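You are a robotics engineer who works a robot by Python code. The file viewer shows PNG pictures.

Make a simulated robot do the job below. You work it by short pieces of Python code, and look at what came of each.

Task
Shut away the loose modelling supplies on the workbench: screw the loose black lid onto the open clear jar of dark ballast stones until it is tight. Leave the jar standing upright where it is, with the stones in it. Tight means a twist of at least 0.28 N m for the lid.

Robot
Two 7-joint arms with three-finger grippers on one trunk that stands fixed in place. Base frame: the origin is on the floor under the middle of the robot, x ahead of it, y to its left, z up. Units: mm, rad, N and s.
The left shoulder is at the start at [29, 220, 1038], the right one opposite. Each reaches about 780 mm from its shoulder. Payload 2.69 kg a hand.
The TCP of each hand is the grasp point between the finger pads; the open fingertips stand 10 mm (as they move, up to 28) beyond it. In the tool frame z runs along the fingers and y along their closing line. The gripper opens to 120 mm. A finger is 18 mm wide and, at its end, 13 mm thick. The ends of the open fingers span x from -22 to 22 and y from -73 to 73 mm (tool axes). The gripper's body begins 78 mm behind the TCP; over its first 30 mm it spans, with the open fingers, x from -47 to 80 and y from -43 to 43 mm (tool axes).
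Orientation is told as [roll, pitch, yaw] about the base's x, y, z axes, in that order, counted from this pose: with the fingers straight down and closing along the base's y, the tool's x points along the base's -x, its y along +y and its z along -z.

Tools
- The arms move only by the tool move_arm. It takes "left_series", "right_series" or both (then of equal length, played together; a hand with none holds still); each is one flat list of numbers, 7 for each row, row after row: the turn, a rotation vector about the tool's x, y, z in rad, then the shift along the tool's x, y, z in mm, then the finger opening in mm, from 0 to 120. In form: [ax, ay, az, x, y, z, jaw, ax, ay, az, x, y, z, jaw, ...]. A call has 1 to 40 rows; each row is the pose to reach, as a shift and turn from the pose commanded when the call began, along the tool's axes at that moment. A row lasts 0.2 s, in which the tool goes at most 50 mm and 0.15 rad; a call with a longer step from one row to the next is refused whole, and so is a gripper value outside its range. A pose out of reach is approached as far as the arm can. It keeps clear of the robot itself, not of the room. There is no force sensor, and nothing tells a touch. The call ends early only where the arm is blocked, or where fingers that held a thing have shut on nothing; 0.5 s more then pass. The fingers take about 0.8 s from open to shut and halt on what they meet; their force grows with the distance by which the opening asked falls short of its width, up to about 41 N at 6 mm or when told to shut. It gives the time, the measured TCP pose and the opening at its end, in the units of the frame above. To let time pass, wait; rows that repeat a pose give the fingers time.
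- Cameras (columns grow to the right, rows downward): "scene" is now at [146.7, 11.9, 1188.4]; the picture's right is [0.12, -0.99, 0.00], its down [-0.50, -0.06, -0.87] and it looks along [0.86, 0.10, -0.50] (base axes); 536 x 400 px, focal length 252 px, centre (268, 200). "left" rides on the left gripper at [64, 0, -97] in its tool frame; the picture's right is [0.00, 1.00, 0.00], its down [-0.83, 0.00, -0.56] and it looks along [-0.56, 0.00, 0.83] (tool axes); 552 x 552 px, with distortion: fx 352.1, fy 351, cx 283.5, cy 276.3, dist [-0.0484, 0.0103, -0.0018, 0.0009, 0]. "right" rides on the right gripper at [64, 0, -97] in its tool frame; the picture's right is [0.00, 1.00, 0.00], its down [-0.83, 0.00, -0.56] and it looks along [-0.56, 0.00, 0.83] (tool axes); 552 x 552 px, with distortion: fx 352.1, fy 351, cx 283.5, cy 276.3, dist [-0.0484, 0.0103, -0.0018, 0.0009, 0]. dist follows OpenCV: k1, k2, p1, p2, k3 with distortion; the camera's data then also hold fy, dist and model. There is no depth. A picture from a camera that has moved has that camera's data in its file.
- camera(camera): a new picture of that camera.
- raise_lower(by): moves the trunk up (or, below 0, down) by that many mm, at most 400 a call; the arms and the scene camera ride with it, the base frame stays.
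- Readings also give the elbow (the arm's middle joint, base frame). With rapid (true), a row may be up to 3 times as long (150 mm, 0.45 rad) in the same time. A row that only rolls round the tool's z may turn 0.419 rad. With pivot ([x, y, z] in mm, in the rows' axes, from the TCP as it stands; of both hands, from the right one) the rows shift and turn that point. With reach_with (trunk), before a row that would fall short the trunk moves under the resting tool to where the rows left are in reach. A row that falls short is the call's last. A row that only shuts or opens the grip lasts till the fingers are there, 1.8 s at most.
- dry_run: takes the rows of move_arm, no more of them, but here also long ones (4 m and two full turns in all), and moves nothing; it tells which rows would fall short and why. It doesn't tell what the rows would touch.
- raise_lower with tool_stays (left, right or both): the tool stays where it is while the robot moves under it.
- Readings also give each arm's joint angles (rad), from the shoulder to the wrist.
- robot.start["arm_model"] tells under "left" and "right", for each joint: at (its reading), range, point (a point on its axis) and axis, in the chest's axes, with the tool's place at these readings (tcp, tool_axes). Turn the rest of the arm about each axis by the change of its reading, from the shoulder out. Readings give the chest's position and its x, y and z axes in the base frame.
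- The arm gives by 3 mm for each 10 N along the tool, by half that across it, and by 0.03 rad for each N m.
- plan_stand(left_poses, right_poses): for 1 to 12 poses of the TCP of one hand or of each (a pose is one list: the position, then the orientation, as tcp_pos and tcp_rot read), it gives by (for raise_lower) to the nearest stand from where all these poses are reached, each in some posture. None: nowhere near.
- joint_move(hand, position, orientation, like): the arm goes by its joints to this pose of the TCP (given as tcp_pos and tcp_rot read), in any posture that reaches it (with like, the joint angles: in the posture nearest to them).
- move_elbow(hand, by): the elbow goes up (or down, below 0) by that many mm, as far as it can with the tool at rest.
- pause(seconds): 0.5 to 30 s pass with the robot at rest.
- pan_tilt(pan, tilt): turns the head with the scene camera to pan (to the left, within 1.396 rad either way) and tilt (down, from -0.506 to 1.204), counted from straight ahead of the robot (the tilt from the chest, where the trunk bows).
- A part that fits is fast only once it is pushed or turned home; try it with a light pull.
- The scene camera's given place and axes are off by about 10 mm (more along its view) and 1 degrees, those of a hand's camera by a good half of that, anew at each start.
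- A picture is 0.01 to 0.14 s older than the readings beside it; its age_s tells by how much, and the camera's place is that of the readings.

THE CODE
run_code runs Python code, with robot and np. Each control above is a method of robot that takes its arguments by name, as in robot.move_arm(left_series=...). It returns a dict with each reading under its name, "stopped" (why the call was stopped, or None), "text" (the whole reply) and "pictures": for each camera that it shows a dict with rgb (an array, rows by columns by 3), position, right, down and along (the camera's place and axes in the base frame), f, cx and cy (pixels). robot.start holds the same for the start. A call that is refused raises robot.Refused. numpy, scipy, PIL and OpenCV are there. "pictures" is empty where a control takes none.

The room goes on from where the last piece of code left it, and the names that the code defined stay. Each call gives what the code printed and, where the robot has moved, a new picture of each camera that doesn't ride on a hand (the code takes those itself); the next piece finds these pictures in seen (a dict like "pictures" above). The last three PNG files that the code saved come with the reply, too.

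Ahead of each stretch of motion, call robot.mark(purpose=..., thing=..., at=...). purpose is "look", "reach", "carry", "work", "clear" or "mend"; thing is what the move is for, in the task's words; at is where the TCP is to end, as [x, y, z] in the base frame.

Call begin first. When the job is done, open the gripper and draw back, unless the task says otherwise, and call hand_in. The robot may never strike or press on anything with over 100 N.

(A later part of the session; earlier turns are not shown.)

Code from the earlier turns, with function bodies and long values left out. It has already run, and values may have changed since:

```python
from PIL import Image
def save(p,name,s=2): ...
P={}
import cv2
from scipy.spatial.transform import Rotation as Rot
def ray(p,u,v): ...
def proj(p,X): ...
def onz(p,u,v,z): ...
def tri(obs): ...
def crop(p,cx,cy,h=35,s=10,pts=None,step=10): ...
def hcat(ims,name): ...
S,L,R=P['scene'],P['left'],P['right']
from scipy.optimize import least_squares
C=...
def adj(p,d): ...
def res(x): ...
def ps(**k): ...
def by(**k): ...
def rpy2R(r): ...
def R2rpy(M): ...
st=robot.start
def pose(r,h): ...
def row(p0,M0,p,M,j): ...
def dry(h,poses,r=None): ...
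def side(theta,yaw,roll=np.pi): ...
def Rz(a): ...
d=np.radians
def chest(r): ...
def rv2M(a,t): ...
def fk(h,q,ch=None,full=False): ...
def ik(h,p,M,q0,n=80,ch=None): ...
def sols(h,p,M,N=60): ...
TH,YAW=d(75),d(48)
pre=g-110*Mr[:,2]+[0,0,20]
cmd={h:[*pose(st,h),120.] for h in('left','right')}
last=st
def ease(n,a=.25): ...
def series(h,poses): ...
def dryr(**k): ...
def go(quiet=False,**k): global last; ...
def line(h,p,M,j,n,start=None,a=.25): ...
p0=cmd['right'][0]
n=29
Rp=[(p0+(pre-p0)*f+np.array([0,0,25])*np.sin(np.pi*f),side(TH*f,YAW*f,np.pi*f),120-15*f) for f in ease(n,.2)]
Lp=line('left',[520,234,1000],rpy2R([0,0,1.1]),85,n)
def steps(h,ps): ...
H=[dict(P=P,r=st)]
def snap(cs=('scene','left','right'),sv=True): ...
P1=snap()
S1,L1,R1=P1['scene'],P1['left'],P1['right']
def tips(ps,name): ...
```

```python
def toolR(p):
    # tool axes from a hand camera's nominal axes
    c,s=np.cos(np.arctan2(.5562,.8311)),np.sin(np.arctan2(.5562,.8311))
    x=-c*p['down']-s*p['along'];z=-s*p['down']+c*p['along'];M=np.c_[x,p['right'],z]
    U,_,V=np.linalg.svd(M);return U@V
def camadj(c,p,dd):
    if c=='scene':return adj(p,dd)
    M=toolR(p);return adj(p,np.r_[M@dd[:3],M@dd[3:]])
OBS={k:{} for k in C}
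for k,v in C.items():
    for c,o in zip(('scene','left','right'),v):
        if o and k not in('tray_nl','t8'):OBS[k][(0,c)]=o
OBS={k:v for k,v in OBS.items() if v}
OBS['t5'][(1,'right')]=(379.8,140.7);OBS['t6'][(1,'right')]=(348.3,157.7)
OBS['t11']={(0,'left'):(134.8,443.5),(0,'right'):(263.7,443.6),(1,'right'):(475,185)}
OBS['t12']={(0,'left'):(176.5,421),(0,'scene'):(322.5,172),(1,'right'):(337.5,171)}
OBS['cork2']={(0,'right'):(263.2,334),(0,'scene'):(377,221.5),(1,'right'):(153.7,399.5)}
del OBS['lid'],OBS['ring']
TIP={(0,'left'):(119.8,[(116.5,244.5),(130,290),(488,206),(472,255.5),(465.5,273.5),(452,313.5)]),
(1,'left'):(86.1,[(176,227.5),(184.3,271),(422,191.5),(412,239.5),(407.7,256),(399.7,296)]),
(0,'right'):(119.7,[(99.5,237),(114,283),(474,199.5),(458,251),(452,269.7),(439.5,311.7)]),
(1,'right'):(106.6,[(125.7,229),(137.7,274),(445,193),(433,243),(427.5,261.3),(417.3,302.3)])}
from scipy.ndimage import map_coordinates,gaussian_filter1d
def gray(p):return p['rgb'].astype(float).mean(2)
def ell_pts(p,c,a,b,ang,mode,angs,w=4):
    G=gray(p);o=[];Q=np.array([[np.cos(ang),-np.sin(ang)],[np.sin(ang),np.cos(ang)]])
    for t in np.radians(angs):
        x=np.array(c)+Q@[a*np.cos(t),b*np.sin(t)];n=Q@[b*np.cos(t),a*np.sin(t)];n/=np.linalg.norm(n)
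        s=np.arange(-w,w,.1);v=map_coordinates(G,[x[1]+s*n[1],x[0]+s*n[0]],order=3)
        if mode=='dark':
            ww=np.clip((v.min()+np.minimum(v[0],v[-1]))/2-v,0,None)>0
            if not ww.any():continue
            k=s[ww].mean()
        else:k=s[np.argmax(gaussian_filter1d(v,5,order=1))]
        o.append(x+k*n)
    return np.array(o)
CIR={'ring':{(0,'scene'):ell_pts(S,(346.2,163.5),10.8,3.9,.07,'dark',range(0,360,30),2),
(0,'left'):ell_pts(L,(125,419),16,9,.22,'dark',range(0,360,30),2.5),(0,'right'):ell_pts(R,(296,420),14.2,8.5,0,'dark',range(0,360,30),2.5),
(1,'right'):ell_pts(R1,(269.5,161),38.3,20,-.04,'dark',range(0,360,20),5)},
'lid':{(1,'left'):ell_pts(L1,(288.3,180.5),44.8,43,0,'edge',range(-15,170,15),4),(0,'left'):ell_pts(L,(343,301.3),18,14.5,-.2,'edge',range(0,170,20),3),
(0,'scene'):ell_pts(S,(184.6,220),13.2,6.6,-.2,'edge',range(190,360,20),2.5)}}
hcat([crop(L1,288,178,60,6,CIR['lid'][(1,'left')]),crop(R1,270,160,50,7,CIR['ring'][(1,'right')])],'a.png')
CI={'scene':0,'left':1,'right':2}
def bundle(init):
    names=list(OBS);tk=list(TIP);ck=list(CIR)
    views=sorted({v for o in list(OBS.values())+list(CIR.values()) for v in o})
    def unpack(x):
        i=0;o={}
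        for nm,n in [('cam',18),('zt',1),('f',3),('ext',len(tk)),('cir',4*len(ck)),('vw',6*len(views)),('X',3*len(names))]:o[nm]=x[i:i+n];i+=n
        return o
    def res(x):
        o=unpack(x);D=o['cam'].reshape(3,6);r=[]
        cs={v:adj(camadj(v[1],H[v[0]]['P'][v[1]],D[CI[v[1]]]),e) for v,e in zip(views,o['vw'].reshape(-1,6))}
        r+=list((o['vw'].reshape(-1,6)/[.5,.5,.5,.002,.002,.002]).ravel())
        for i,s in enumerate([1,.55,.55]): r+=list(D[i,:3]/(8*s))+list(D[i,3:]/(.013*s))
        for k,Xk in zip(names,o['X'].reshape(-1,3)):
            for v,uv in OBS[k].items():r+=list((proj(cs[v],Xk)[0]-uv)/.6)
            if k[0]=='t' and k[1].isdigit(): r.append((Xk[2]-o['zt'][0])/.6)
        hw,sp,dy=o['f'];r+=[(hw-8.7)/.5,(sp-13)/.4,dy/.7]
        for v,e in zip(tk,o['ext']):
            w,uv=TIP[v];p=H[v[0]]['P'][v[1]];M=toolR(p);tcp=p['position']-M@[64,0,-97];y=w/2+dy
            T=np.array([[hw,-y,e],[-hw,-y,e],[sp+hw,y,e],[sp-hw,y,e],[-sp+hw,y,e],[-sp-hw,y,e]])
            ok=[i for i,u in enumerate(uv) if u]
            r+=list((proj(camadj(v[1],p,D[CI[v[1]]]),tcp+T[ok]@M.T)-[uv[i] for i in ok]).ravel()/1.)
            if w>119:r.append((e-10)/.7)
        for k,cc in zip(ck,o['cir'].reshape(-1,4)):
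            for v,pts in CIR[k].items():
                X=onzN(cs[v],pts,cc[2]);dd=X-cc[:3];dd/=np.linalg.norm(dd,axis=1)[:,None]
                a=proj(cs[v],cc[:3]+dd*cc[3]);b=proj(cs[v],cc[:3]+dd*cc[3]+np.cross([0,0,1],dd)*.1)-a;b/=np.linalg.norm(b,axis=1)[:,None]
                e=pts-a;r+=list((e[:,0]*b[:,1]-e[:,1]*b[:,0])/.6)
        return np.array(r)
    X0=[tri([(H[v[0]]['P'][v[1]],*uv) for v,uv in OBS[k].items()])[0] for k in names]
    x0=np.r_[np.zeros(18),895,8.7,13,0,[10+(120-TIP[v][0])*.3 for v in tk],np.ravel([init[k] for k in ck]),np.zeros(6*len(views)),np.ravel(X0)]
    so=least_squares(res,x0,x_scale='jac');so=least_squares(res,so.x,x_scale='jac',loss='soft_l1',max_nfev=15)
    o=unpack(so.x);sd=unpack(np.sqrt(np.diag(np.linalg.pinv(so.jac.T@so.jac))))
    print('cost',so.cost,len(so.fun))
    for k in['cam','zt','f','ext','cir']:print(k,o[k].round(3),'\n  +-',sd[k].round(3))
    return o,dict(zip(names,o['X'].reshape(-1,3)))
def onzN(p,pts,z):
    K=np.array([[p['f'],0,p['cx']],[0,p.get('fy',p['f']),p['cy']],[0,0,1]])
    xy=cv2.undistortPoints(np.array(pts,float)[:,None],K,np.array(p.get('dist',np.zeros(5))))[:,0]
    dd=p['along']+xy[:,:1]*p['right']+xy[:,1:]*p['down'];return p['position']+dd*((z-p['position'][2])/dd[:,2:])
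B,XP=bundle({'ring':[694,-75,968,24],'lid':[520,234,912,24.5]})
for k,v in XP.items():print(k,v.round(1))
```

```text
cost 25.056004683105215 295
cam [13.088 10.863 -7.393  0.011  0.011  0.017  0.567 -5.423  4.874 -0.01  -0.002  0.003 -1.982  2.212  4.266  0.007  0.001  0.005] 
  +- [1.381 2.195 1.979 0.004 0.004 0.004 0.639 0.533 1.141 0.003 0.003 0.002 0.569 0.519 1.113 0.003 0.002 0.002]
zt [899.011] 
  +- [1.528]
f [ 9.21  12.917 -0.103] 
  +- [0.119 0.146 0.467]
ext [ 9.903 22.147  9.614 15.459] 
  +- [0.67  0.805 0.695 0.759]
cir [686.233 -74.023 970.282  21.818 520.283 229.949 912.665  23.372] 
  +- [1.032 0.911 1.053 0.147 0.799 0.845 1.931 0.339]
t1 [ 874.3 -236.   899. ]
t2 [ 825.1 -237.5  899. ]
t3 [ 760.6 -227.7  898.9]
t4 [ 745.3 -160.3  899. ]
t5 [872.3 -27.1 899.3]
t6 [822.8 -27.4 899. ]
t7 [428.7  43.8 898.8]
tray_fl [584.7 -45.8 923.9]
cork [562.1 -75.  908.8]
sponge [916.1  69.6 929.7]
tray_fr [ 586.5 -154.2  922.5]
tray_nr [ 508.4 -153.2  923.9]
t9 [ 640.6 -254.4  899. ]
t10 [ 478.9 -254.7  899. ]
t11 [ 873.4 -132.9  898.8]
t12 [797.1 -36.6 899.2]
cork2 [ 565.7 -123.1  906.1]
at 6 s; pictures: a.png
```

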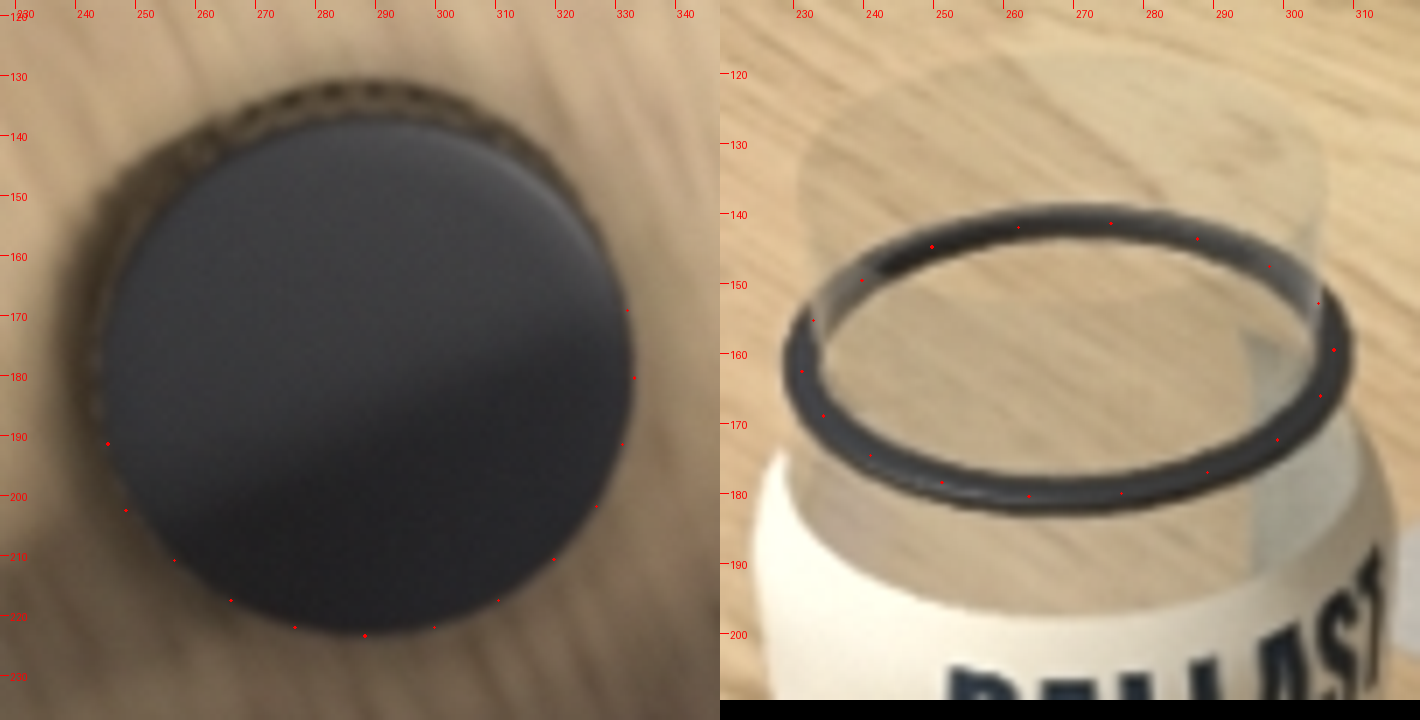

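```python
D=B['cam'].reshape(3,6)
def cal(c,p):return camadj(c,p,D[CI[c]])
def circ(c,z,r,n=40):
    t=np.linspace(0,2*np.pi,n,endpoint=False);return np.c_[c[0]+r*np.cos(t),c[1]+r*np.sin(t),np.full(n,z)]
Jc=(686.2,-74.0);Lc=(520.3,230)
pts=np.r_[circ(Jc,985.5,20.4),circ(Jc,957,27),circ(Jc,900,26.5)]
lp=np.r_[circ(Lc,914.5,23.3),circ(Lc,899,23.3)]
hcat([crop(R1,271,195,90,5,proj(cal('right',R1),pts)),crop(S,186,224,22,10,proj(cal('scene',S),lp)),crop(L,343,299,25,10,proj(cal('left',L),lp))],'a.png')
hcat([crop(S1,470,160,65,7),crop(S1,165,150,65,7)],'b.png')
for w,e in [(120,9.8),(106.6,15.7),(86.1,22.1)]:print(w,e)
f=least_squares(lambda x:[x[0]+np.sqrt(x[1]**2-(w/2-x[2])**2)-x[1]-e for w,e in [(119.8,9.8),(106.6,15.7),(86.1,22.1)]]+[(x[0]-28)],[28,60,18]).x
print(f,[(w,round(f[0]+np.sqrt(f[1]**2-(w/2-f[2])**2)-f[1],1)) for w in(70,60,54,46,40)])
```

```text
120 9.8
106.6 15.7
86.1 22.1
[28.00310196 58.90549803 17.30752817] [(70, np.float64(25.3)), (60, np.float64(26.6)), (54, np.float64(27.2)), (46, np.float64(27.7)), (40, np.float64(27.9))]
at 6 s; pictures: a.png, b.png
```

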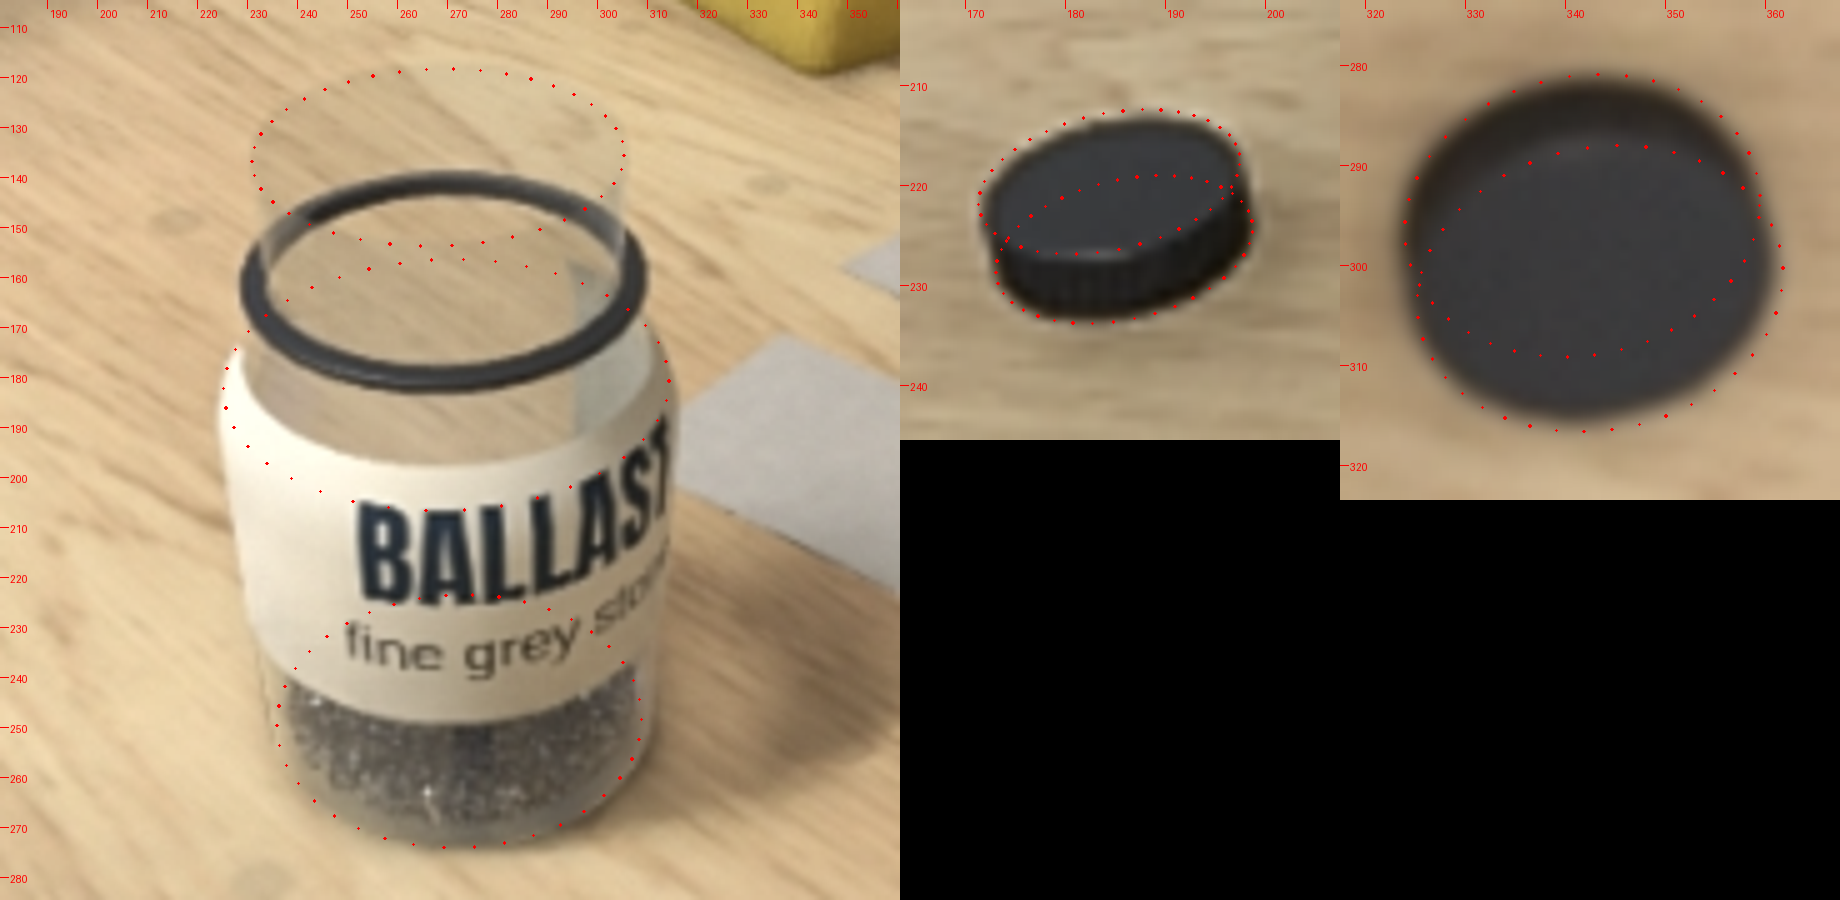

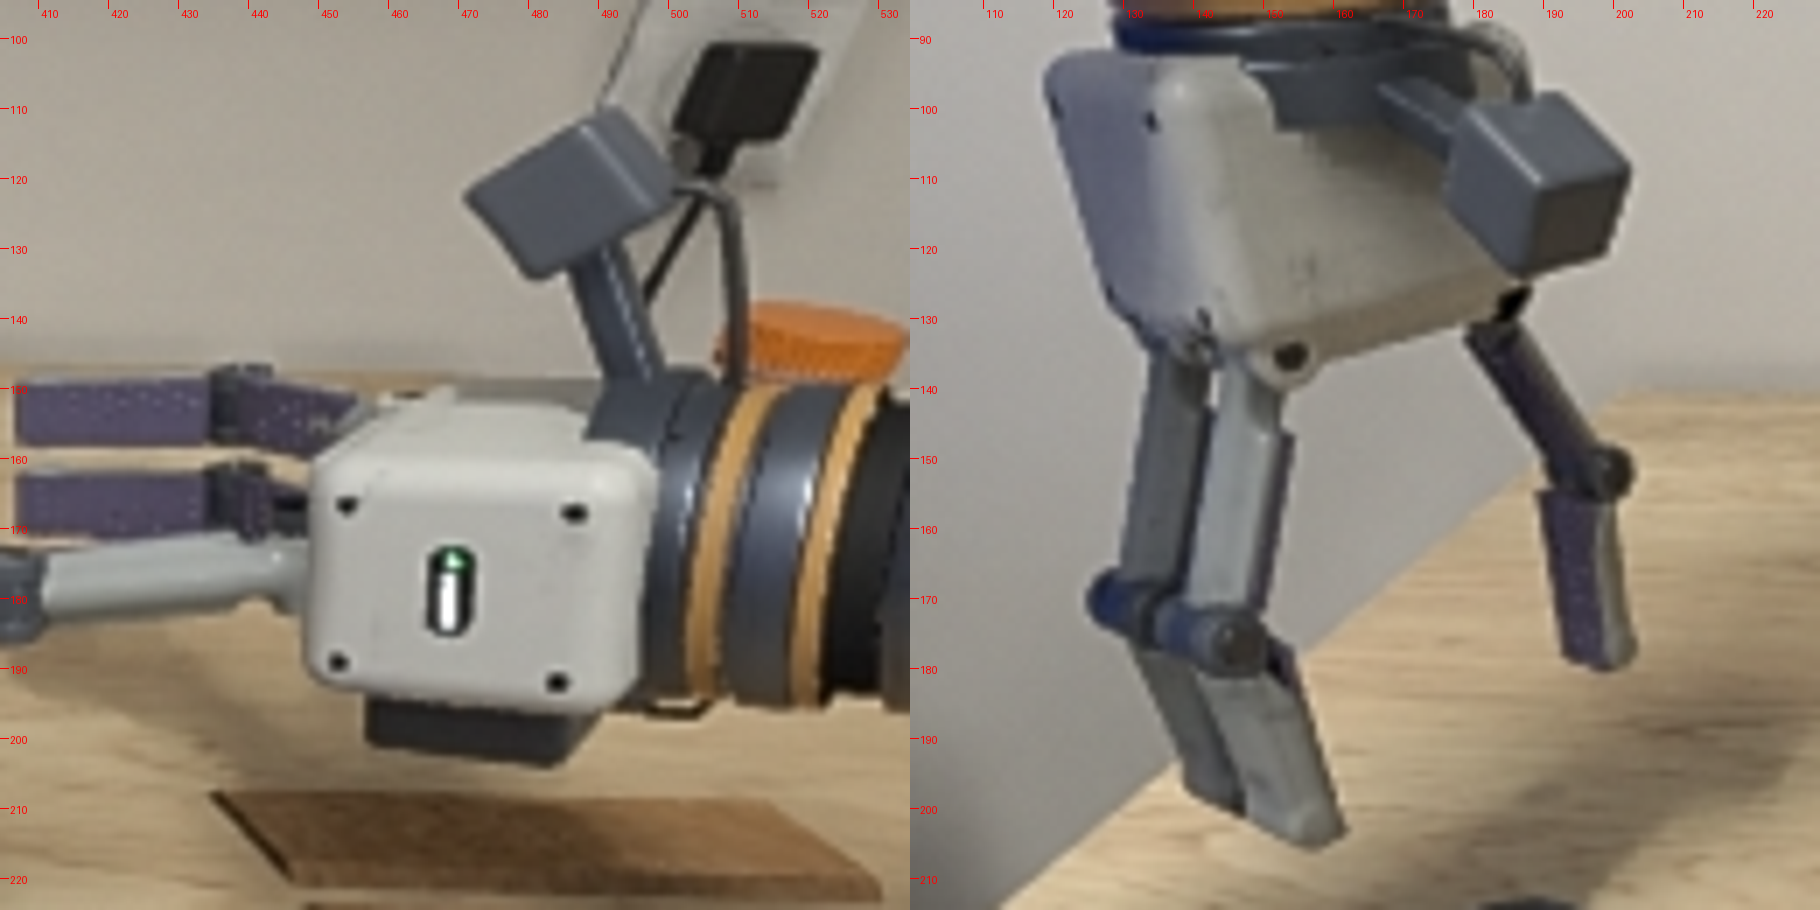

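```python
Sc=cal('scene',S1);pr,Mr_=pose(last,'right')
def intool(p,u,v,tp,M,ax,val):
    o,dd=ray(p,u,v);o=M.T@(o-tp);dd=M.T@dd;return (o+dd*(val-o[ax])/dd[ax]).round(1)
print('box',intool(Sc,456.5,201,pr,Mr_,0,-47),intool(Sc,483.5,204,pr,Mr_,0,-47))
for uv in [(454,166.5),(486.5,168),(452.7,189),(484,192),(468,194.5),(470,159)]:print(intool(Sc,*uv,pr,Mr_,1,-43))
print('tips',intool(Sc,406.5,149,pr,Mr_,1,53.3),intool(Sc,406.5,170,pr,Mr_,1,53.3))
Rc=cal('right',R1)
print('tray corner',onz(Rc,219.5,402,924),onz(Rc,222,428,899))
```

```text
box [-47.  -16.9 -90.9] [ -47.   -15.6 -123.9]
[ 15.9 -43.  -92.1]
[  15.4  -43.  -128.4]
[-18.3 -43.  -92.2]
[ -18.4  -43.  -128.4]
[ -24.4  -43.  -111. ]
[  27.2  -43.  -110. ]
tips [20.9 53.3 15.1] [-21.7  53.3  15.2]
tray corner [ 587.99134636 -153.56668589  924.        ] [ 584.24277147 -154.77576972  899.        ]
at 6 s; pictures: none, as the robot has not moved
```

```python
YAW=d(54);Mr=side(TH,YAW);Jg=np.array([*Jc,935.]);g=Jg-8*Mr[:,2]
n=12
Rp=line('right',g,Mr,85,n,a=.3)
Lp=line('left',[519.8,230.2,930],rpy2R([0,0,1.25]),68,n,a=.3)
for p,M,j in Rp[::2]+Rp[-1:]:print((M.T@(Jg-p)).round(),j)
dryr(left=Lp,right=Rp)
Mw=side(TH,d(82));W=np.array([470,55,935.]);gw=W-8*Mw[:,2]
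dryr(right=Rp+[(g+[0,0,45],Mr,58),(gw+[0,0,45],Mw,58),(gw,Mw,58),(gw+[0,0,45],Mw,58),(g+[0,0,45],Mr,58),(g,Mr,58)])
```

```text
[-30.  -6. 122.] 104.66931216931216
[-26.  -4. 106.] 102.02380952380952
[-19.  -1.  80.] 97.38095238095238
[-11.   0.  52.] 92.61904761904762
[-4.  0. 25.] 87.97619047619048
[-0.  0. 10.] 85.33068783068782
[-0.  0.  8.] 85.0
dry: every row is in reach
dry: every row is in reach
at 6 s; pictures: scene
```

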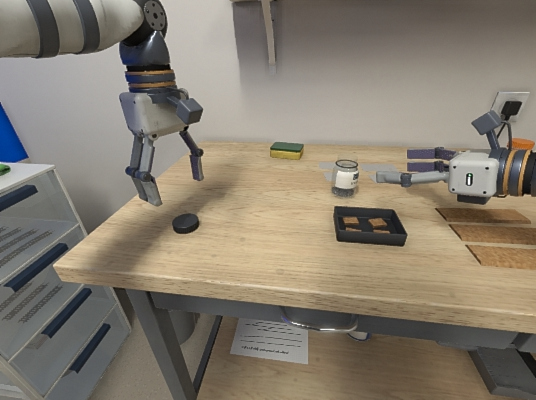

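```python
robot.mark(purpose='reach',thing='black lid (left hand) and clear jar (right hand)',at=[520,230,930])
r=go(left=Lp,right=Rp)
P2=snap()
```

```text
t: 9.1
left_tcp_pos: [520.1, 230.7, 930.2]
left_tcp_rot: [-0.001, 0.001, 1.248]
left_width: 68.1
left_joint angles: [2.454, 0.443, 0.841, 1.131, -0.908, -1.435, 1.693]
left_elbow: [266.7, 326.7, 1170.8]
right_tcp_pos: [682.5, -78.5, 936.9]
right_tcp_rot: [-0.019, 1.312, -2.215]
right_width: 86.4
right_joint angles: [1.674, 0.463, 1.868, 0.873, -0.775, -0.637, 2.016]
right_elbow: [298.1, -324.9, 992.1]
left joints allow a turn about the tool's z of: [4.712, -2.094]
right joints allow a turn about the tool's z of: [1.745, -5.061]
trunk travel left (down, up): [-401.0, 36.0]
chest position: [10.4, -0.3, 1043.4]
chest axes: [[0.9546, 0.0, -0.2978], [0.0, 1.0, -0.0001], [0.2978, 0.0001, 0.9546]]
head pan, tilt: [0.115, 0.522]
left err [0.3 0.5 0.2] [-0.0013 -0.0006 -0.002 ] w 68.1
right err [ 0.8  1.8 -0.2] [0.0053 0.0021 0.0025] w 86.4
at 9 s; pictures: scene, scene.png, left.png, right.png
```

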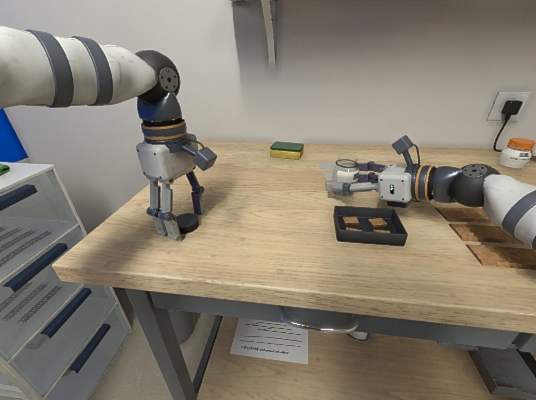

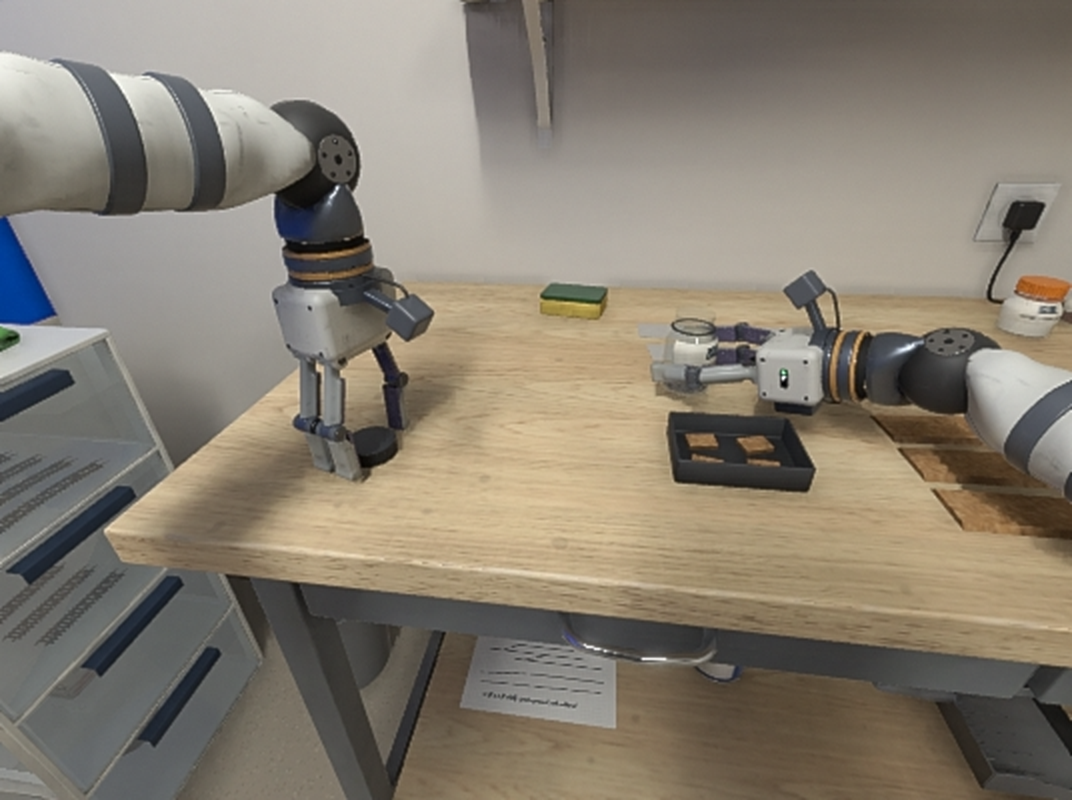

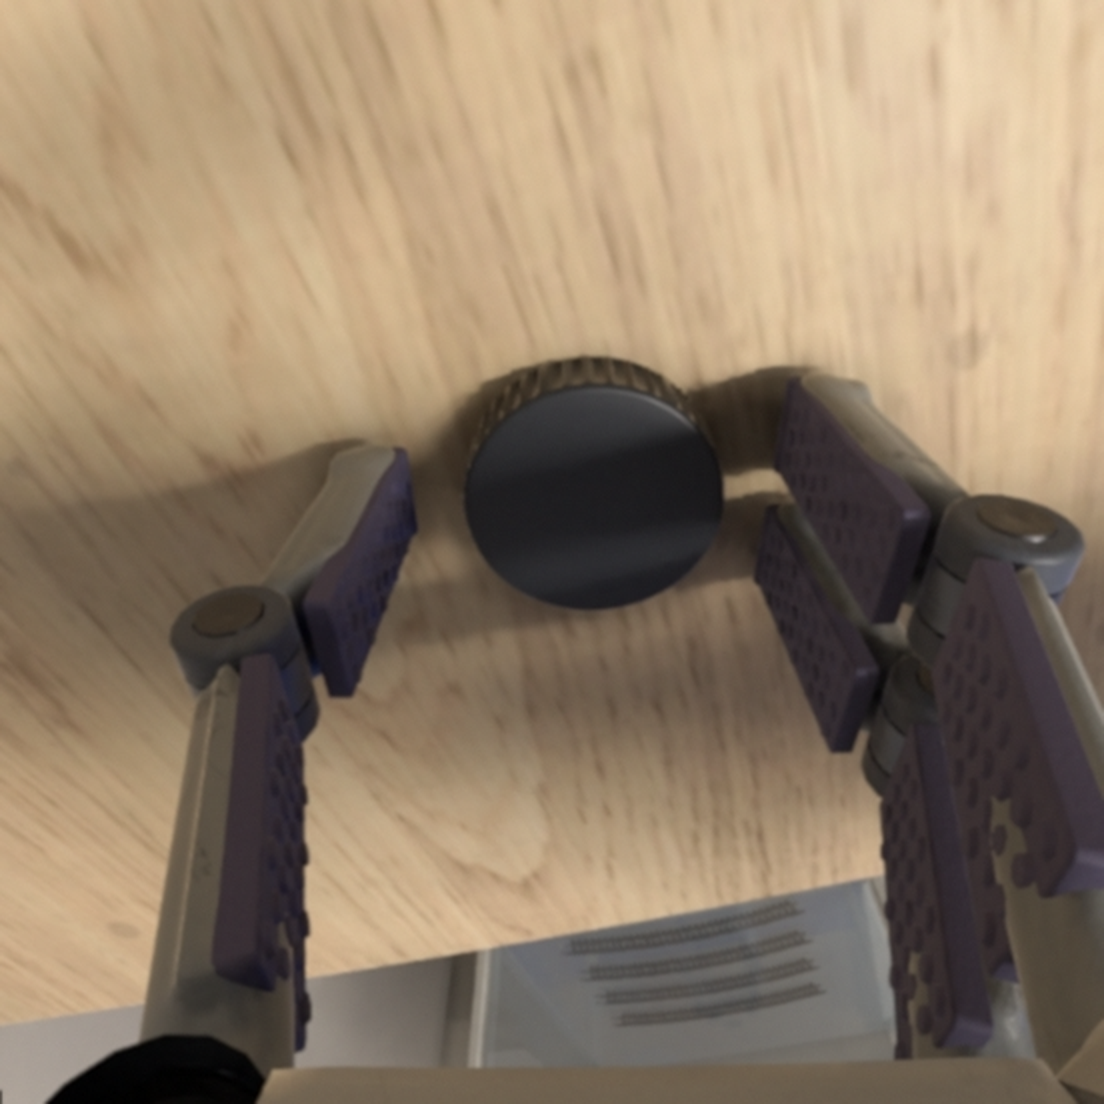

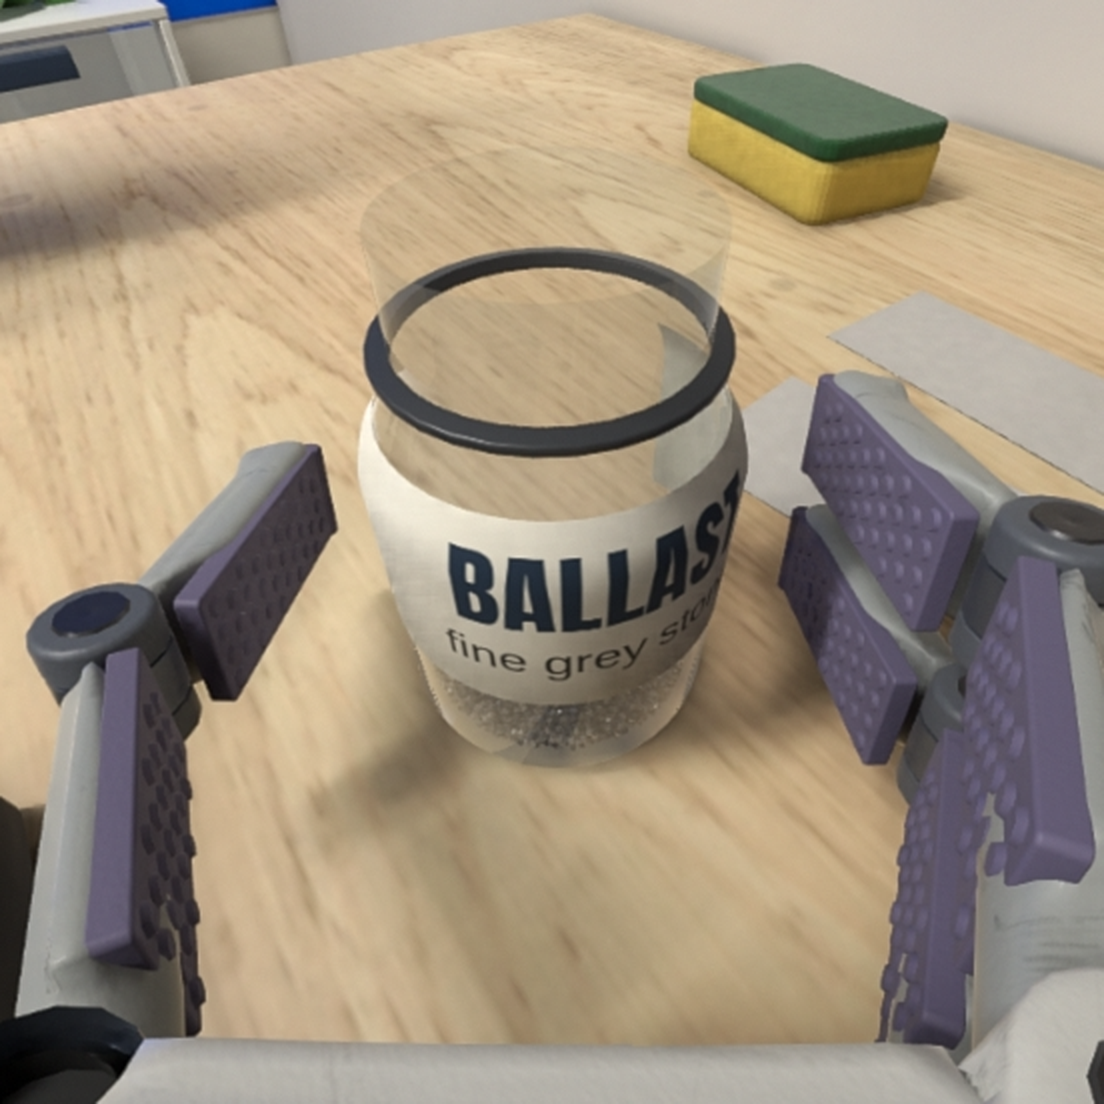

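```python
S2,L2,R2=P2['scene'],P2['left'],P2['right']
CIR['lid'][(2,'left')]=ell_pts(L2,(297,248),64,55.5,0,'edge',range(0,181,15),4)
CIR['ring'][(2,'right')]=ell_pts(R2,(274.5,174.5),87,46,0,'dark',[30,45,60,75,90,105,120,135,150,235,250,265,280,295,310],11)
OBS['t13']={(0,'left'):(359.2,351),(1,'left'):(137.5,400),(2,'left'):(61,464.5)}
OBS['t14']={(1,'left'):(412.5,107.5),(2,'left'):(483.5,174)}
hcat([crop(L2,297,245,75,5,CIR['lid'][(2,'left')]),crop(R2,274,160,100,5,CIR['ring'][(2,'right')])],'a.png')
tips([(L2,203,245),(L2,392,212),(L2,382,272),(R2,160,245),(R2,406,212),(R2,394,274)],'b.png')
hcat([crop(L,359,351,20,7),crop(L1,137,400,20,7),crop(L2,61,464,20,7),crop(L1,412,107,20,7),crop(L2,483,174,20,7)],'c.png')
B,XP=bundle({'ring':[686,-74,970,22],'lid':[520,230,913,23.3]})
```

```text
cost 182.75829473616642 347
cam [14.702 10.38  -7.822  0.009  0.008  0.018  0.053 -6.714  6.898 -0.018  0.001 -0.001 -2.807  2.367  3.671  0.008  0.008  0.005] 
  +- [1.47  2.252 2.1   0.004 0.004 0.004 0.755 0.895 1.822 0.006 0.005 0.003 0.626 0.452 1.18  0.003 0.003 0.002]
zt [902.673] 
  +- [1.358]
f [ 9.183 12.88  -0.193] 
  +- [0.115 0.144 0.465]
ext [11.769 24.111  9.311 15.157] 
  +- [1.693 1.768 0.919 0.977]
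cir [685.448 -73.514 972.555  21.691 519.338 227.704 915.941  22.432] 
  +- [0.925 0.948 0.965 0.158 0.724 1.156 1.479 0.393]
at 9 s; pictures: a.png, b.png, c.png
```

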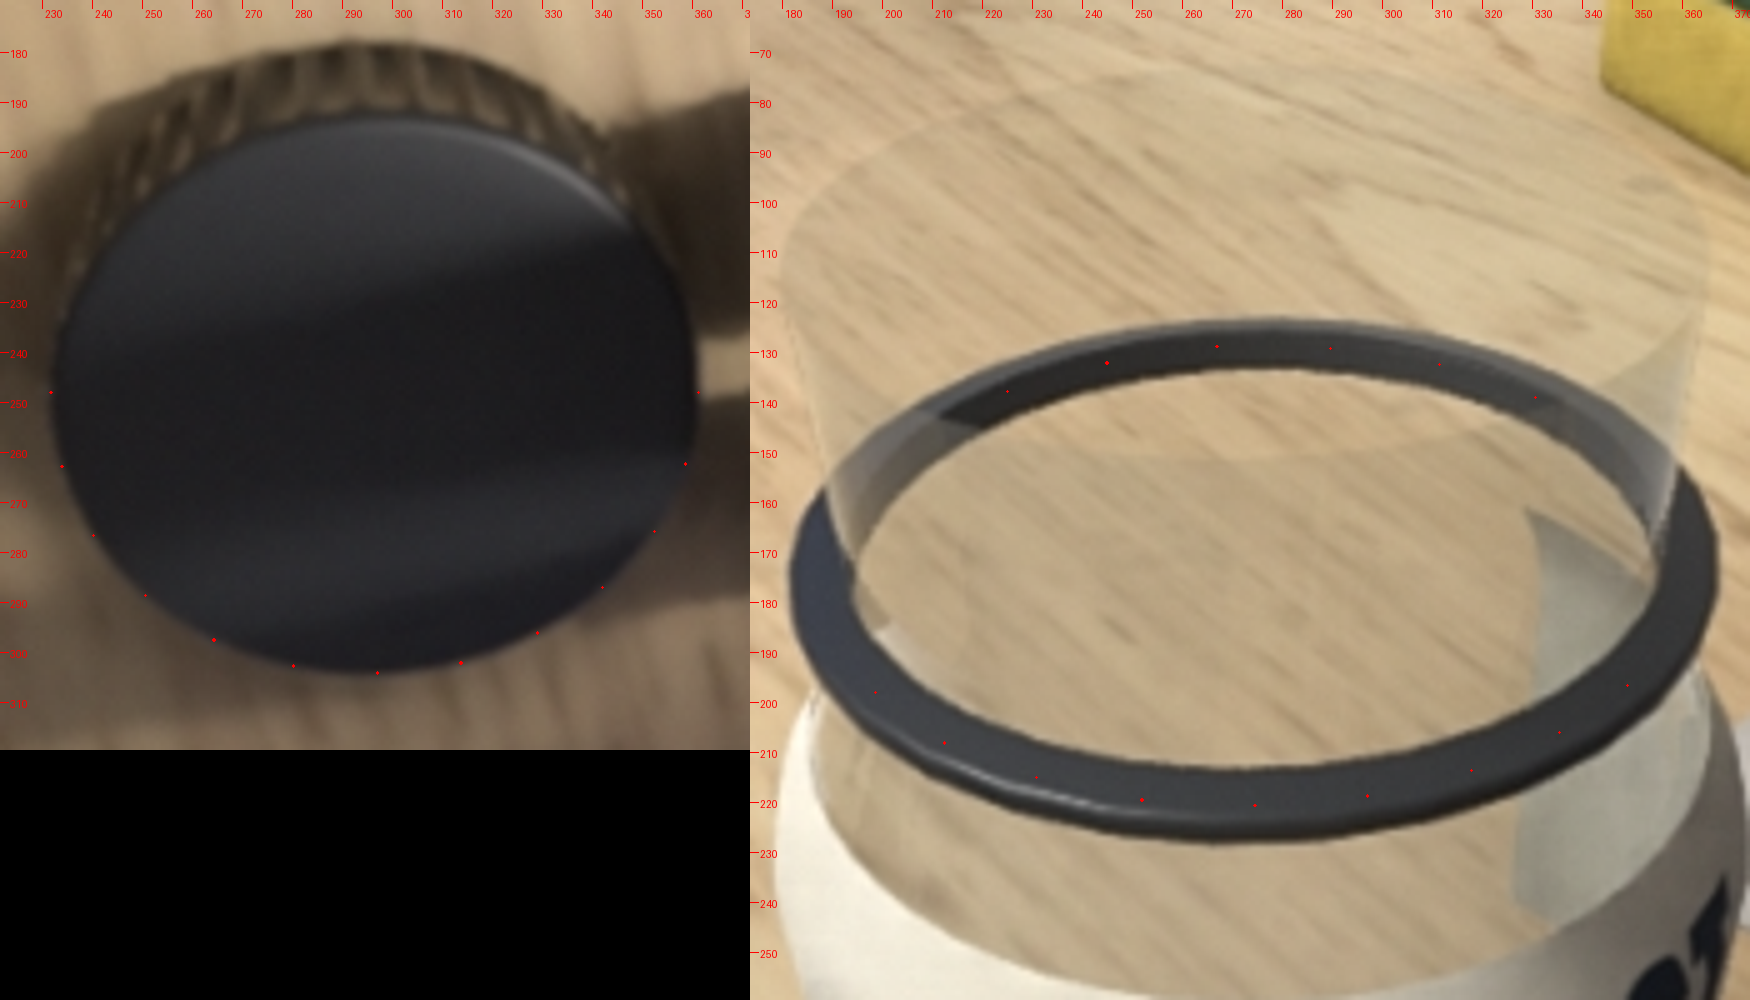

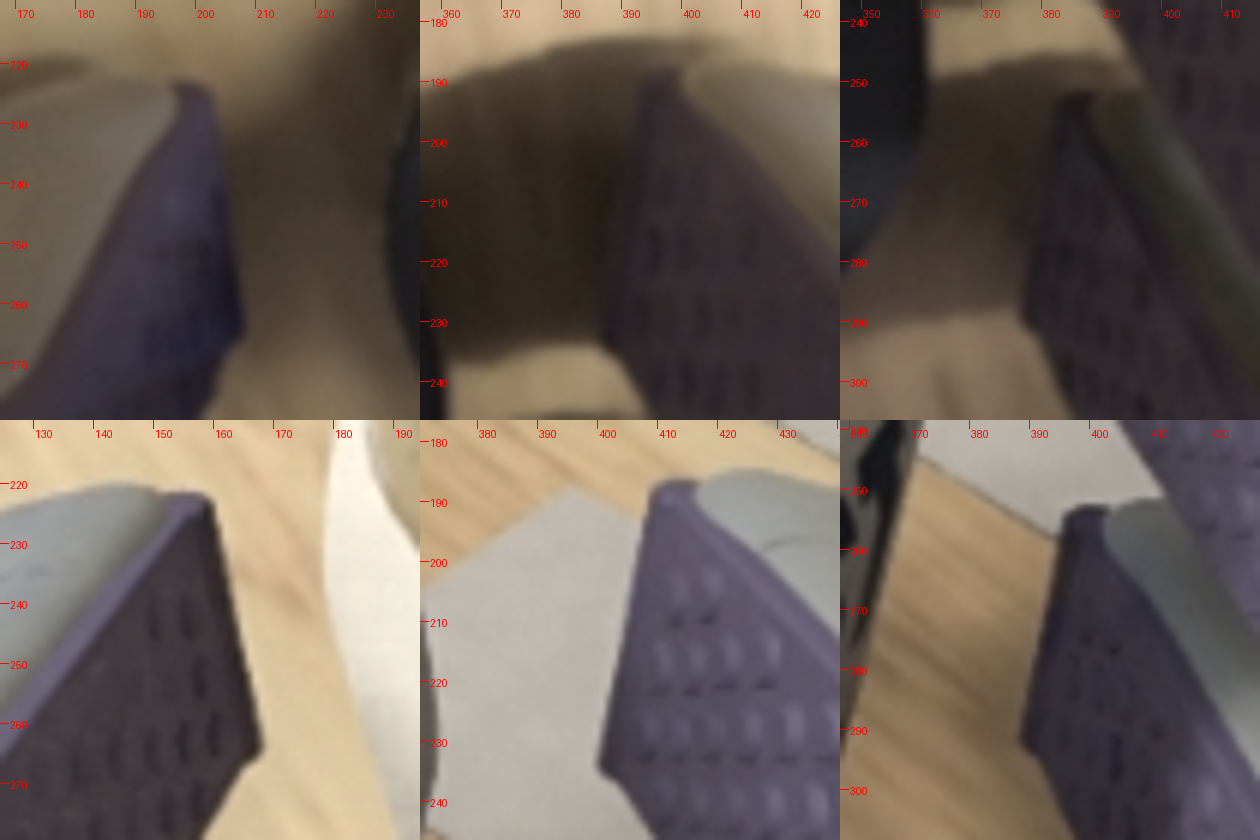

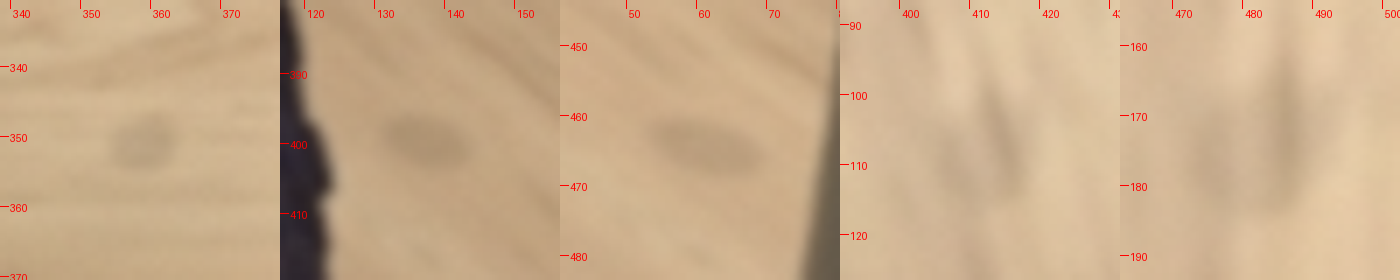

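```python
OBS['t13']={(0,'left'):(400,394.7),(1,'left'):(137.3,399.8),(2,'left'):(61.3,464.5)}
OBS['t14']={(1,'left'):(414.3,106),(2,'left'):(486.3,172.5)}
TIP[(2,'left')]=(68.1,[(202.7,223.3),(208.5,266),(393.3,187.7),(386.3,234),(382,251.3),(376.3,290.5)])
TIP[(2,'right')]=(86.4,[(159.7,221.5),(168.5,265.5),(409,186.3),(399.7,235.5),(395.7,252.7),(388,293.3)])
B,XP=bundle({'ring':[686,-74,970,22],'lid':[520,230,913,23.3]})
print(XP['t13'],XP['t14'])
D=B['cam'].reshape(3,6)
for h,k in(('right',0),('left',1)):
    p,M=pose(last,h);print(h,M.T@(B['cir'][4*k:4*k+3]-p))
```

```text
cost 37.0913619958087 371
cam [12.953 10.901 -6.685  0.01   0.011  0.018  0.905 -5.147  4.625 -0.008 -0.004  0.003 -2.037  2.343  3.179  0.008  0.003  0.005] 
  +- [1.349 2.195 1.939 0.004 0.004 0.004 0.525 0.473 0.953 0.003 0.003 0.002 0.477 0.427 1.185 0.003 0.002 0.002]
zt [900.175] 
  +- [1.305]
f [ 9.241 12.949  0.043] 
  +- [0.096 0.119 0.325]
ext [ 9.836 22.117  8.927 14.789 25.744 20.744] 
  +- [0.665 0.782 0.992 1.018 0.825 1.037]
cir [686.1   -73.714 971.277  21.851 520.294 230.099 913.366  23.326] 
  +- [0.797 0.882 0.96  0.147 0.501 0.707 1.259 0.233]
[727.81758478 345.33002765 899.96186057] [447.45832987 227.79672262 900.22675967]
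right [34.76449153 -0.0529415  -3.00744894]
left [ 0.49165638 -0.35748162 16.835057  ]
at 9 s; pictures: none, as the robot has not moved
```

```python
robot.mark(purpose='reach',thing='black lid (left hand) and clear jar (right hand)',at=[520,230,930])
pl,Ml,_=cmd['left'];prr,Mrr,_=cmd['right']
r=go(left=[(pl,Ml,j) for j in(56,47,37)],right=[(prr,Mrr,j) for j in(68,56,44)])
P3=snap()
```

```text
t: 10.6
left_tcp_pos: [520.8, 229.8, 930.3]
left_tcp_rot: [-0.001, 0.001, 1.248]
left_width: 46.6
left_joint angles: [2.454, 0.442, 0.841, 1.131, -0.906, -1.435, 1.695]
left_elbow: [268.7, 322.8, 1168.7]
right_tcp_pos: [683.8, -80.6, 936.5]
right_tcp_rot: [-0.019, 1.312, -2.215]
right_width: 54.0
right_joint angles: [1.672, 0.463, 1.868, 0.871, -0.773, -0.641, 2.014]
right_elbow: [298.1, -324.9, 992.1]
left joints allow a turn about the tool's z of: [4.712, -2.094]
right joints allow a turn about the tool's z of: [1.745, -5.061]
trunk travel left (down, up): [-401.0, 36.0]
chest position: [10.4, -0.4, 1043.4]
chest axes: [[0.9546, 0.0, -0.2978], [0.0, 1.0, 0.0], [0.2978, 0.0, 0.9546]]
head pan, tilt: [0.115, 0.524]
left err [ 1.  -0.4  0.3] [-0.0013 -0.0006 -0.002 ] w 46.6
right err [ 2.1 -0.3 -0.6] [0.0053 0.0021 0.0025] w 54.0
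at 11 s; pictures: scene, scene.png, left.png, right.png
```

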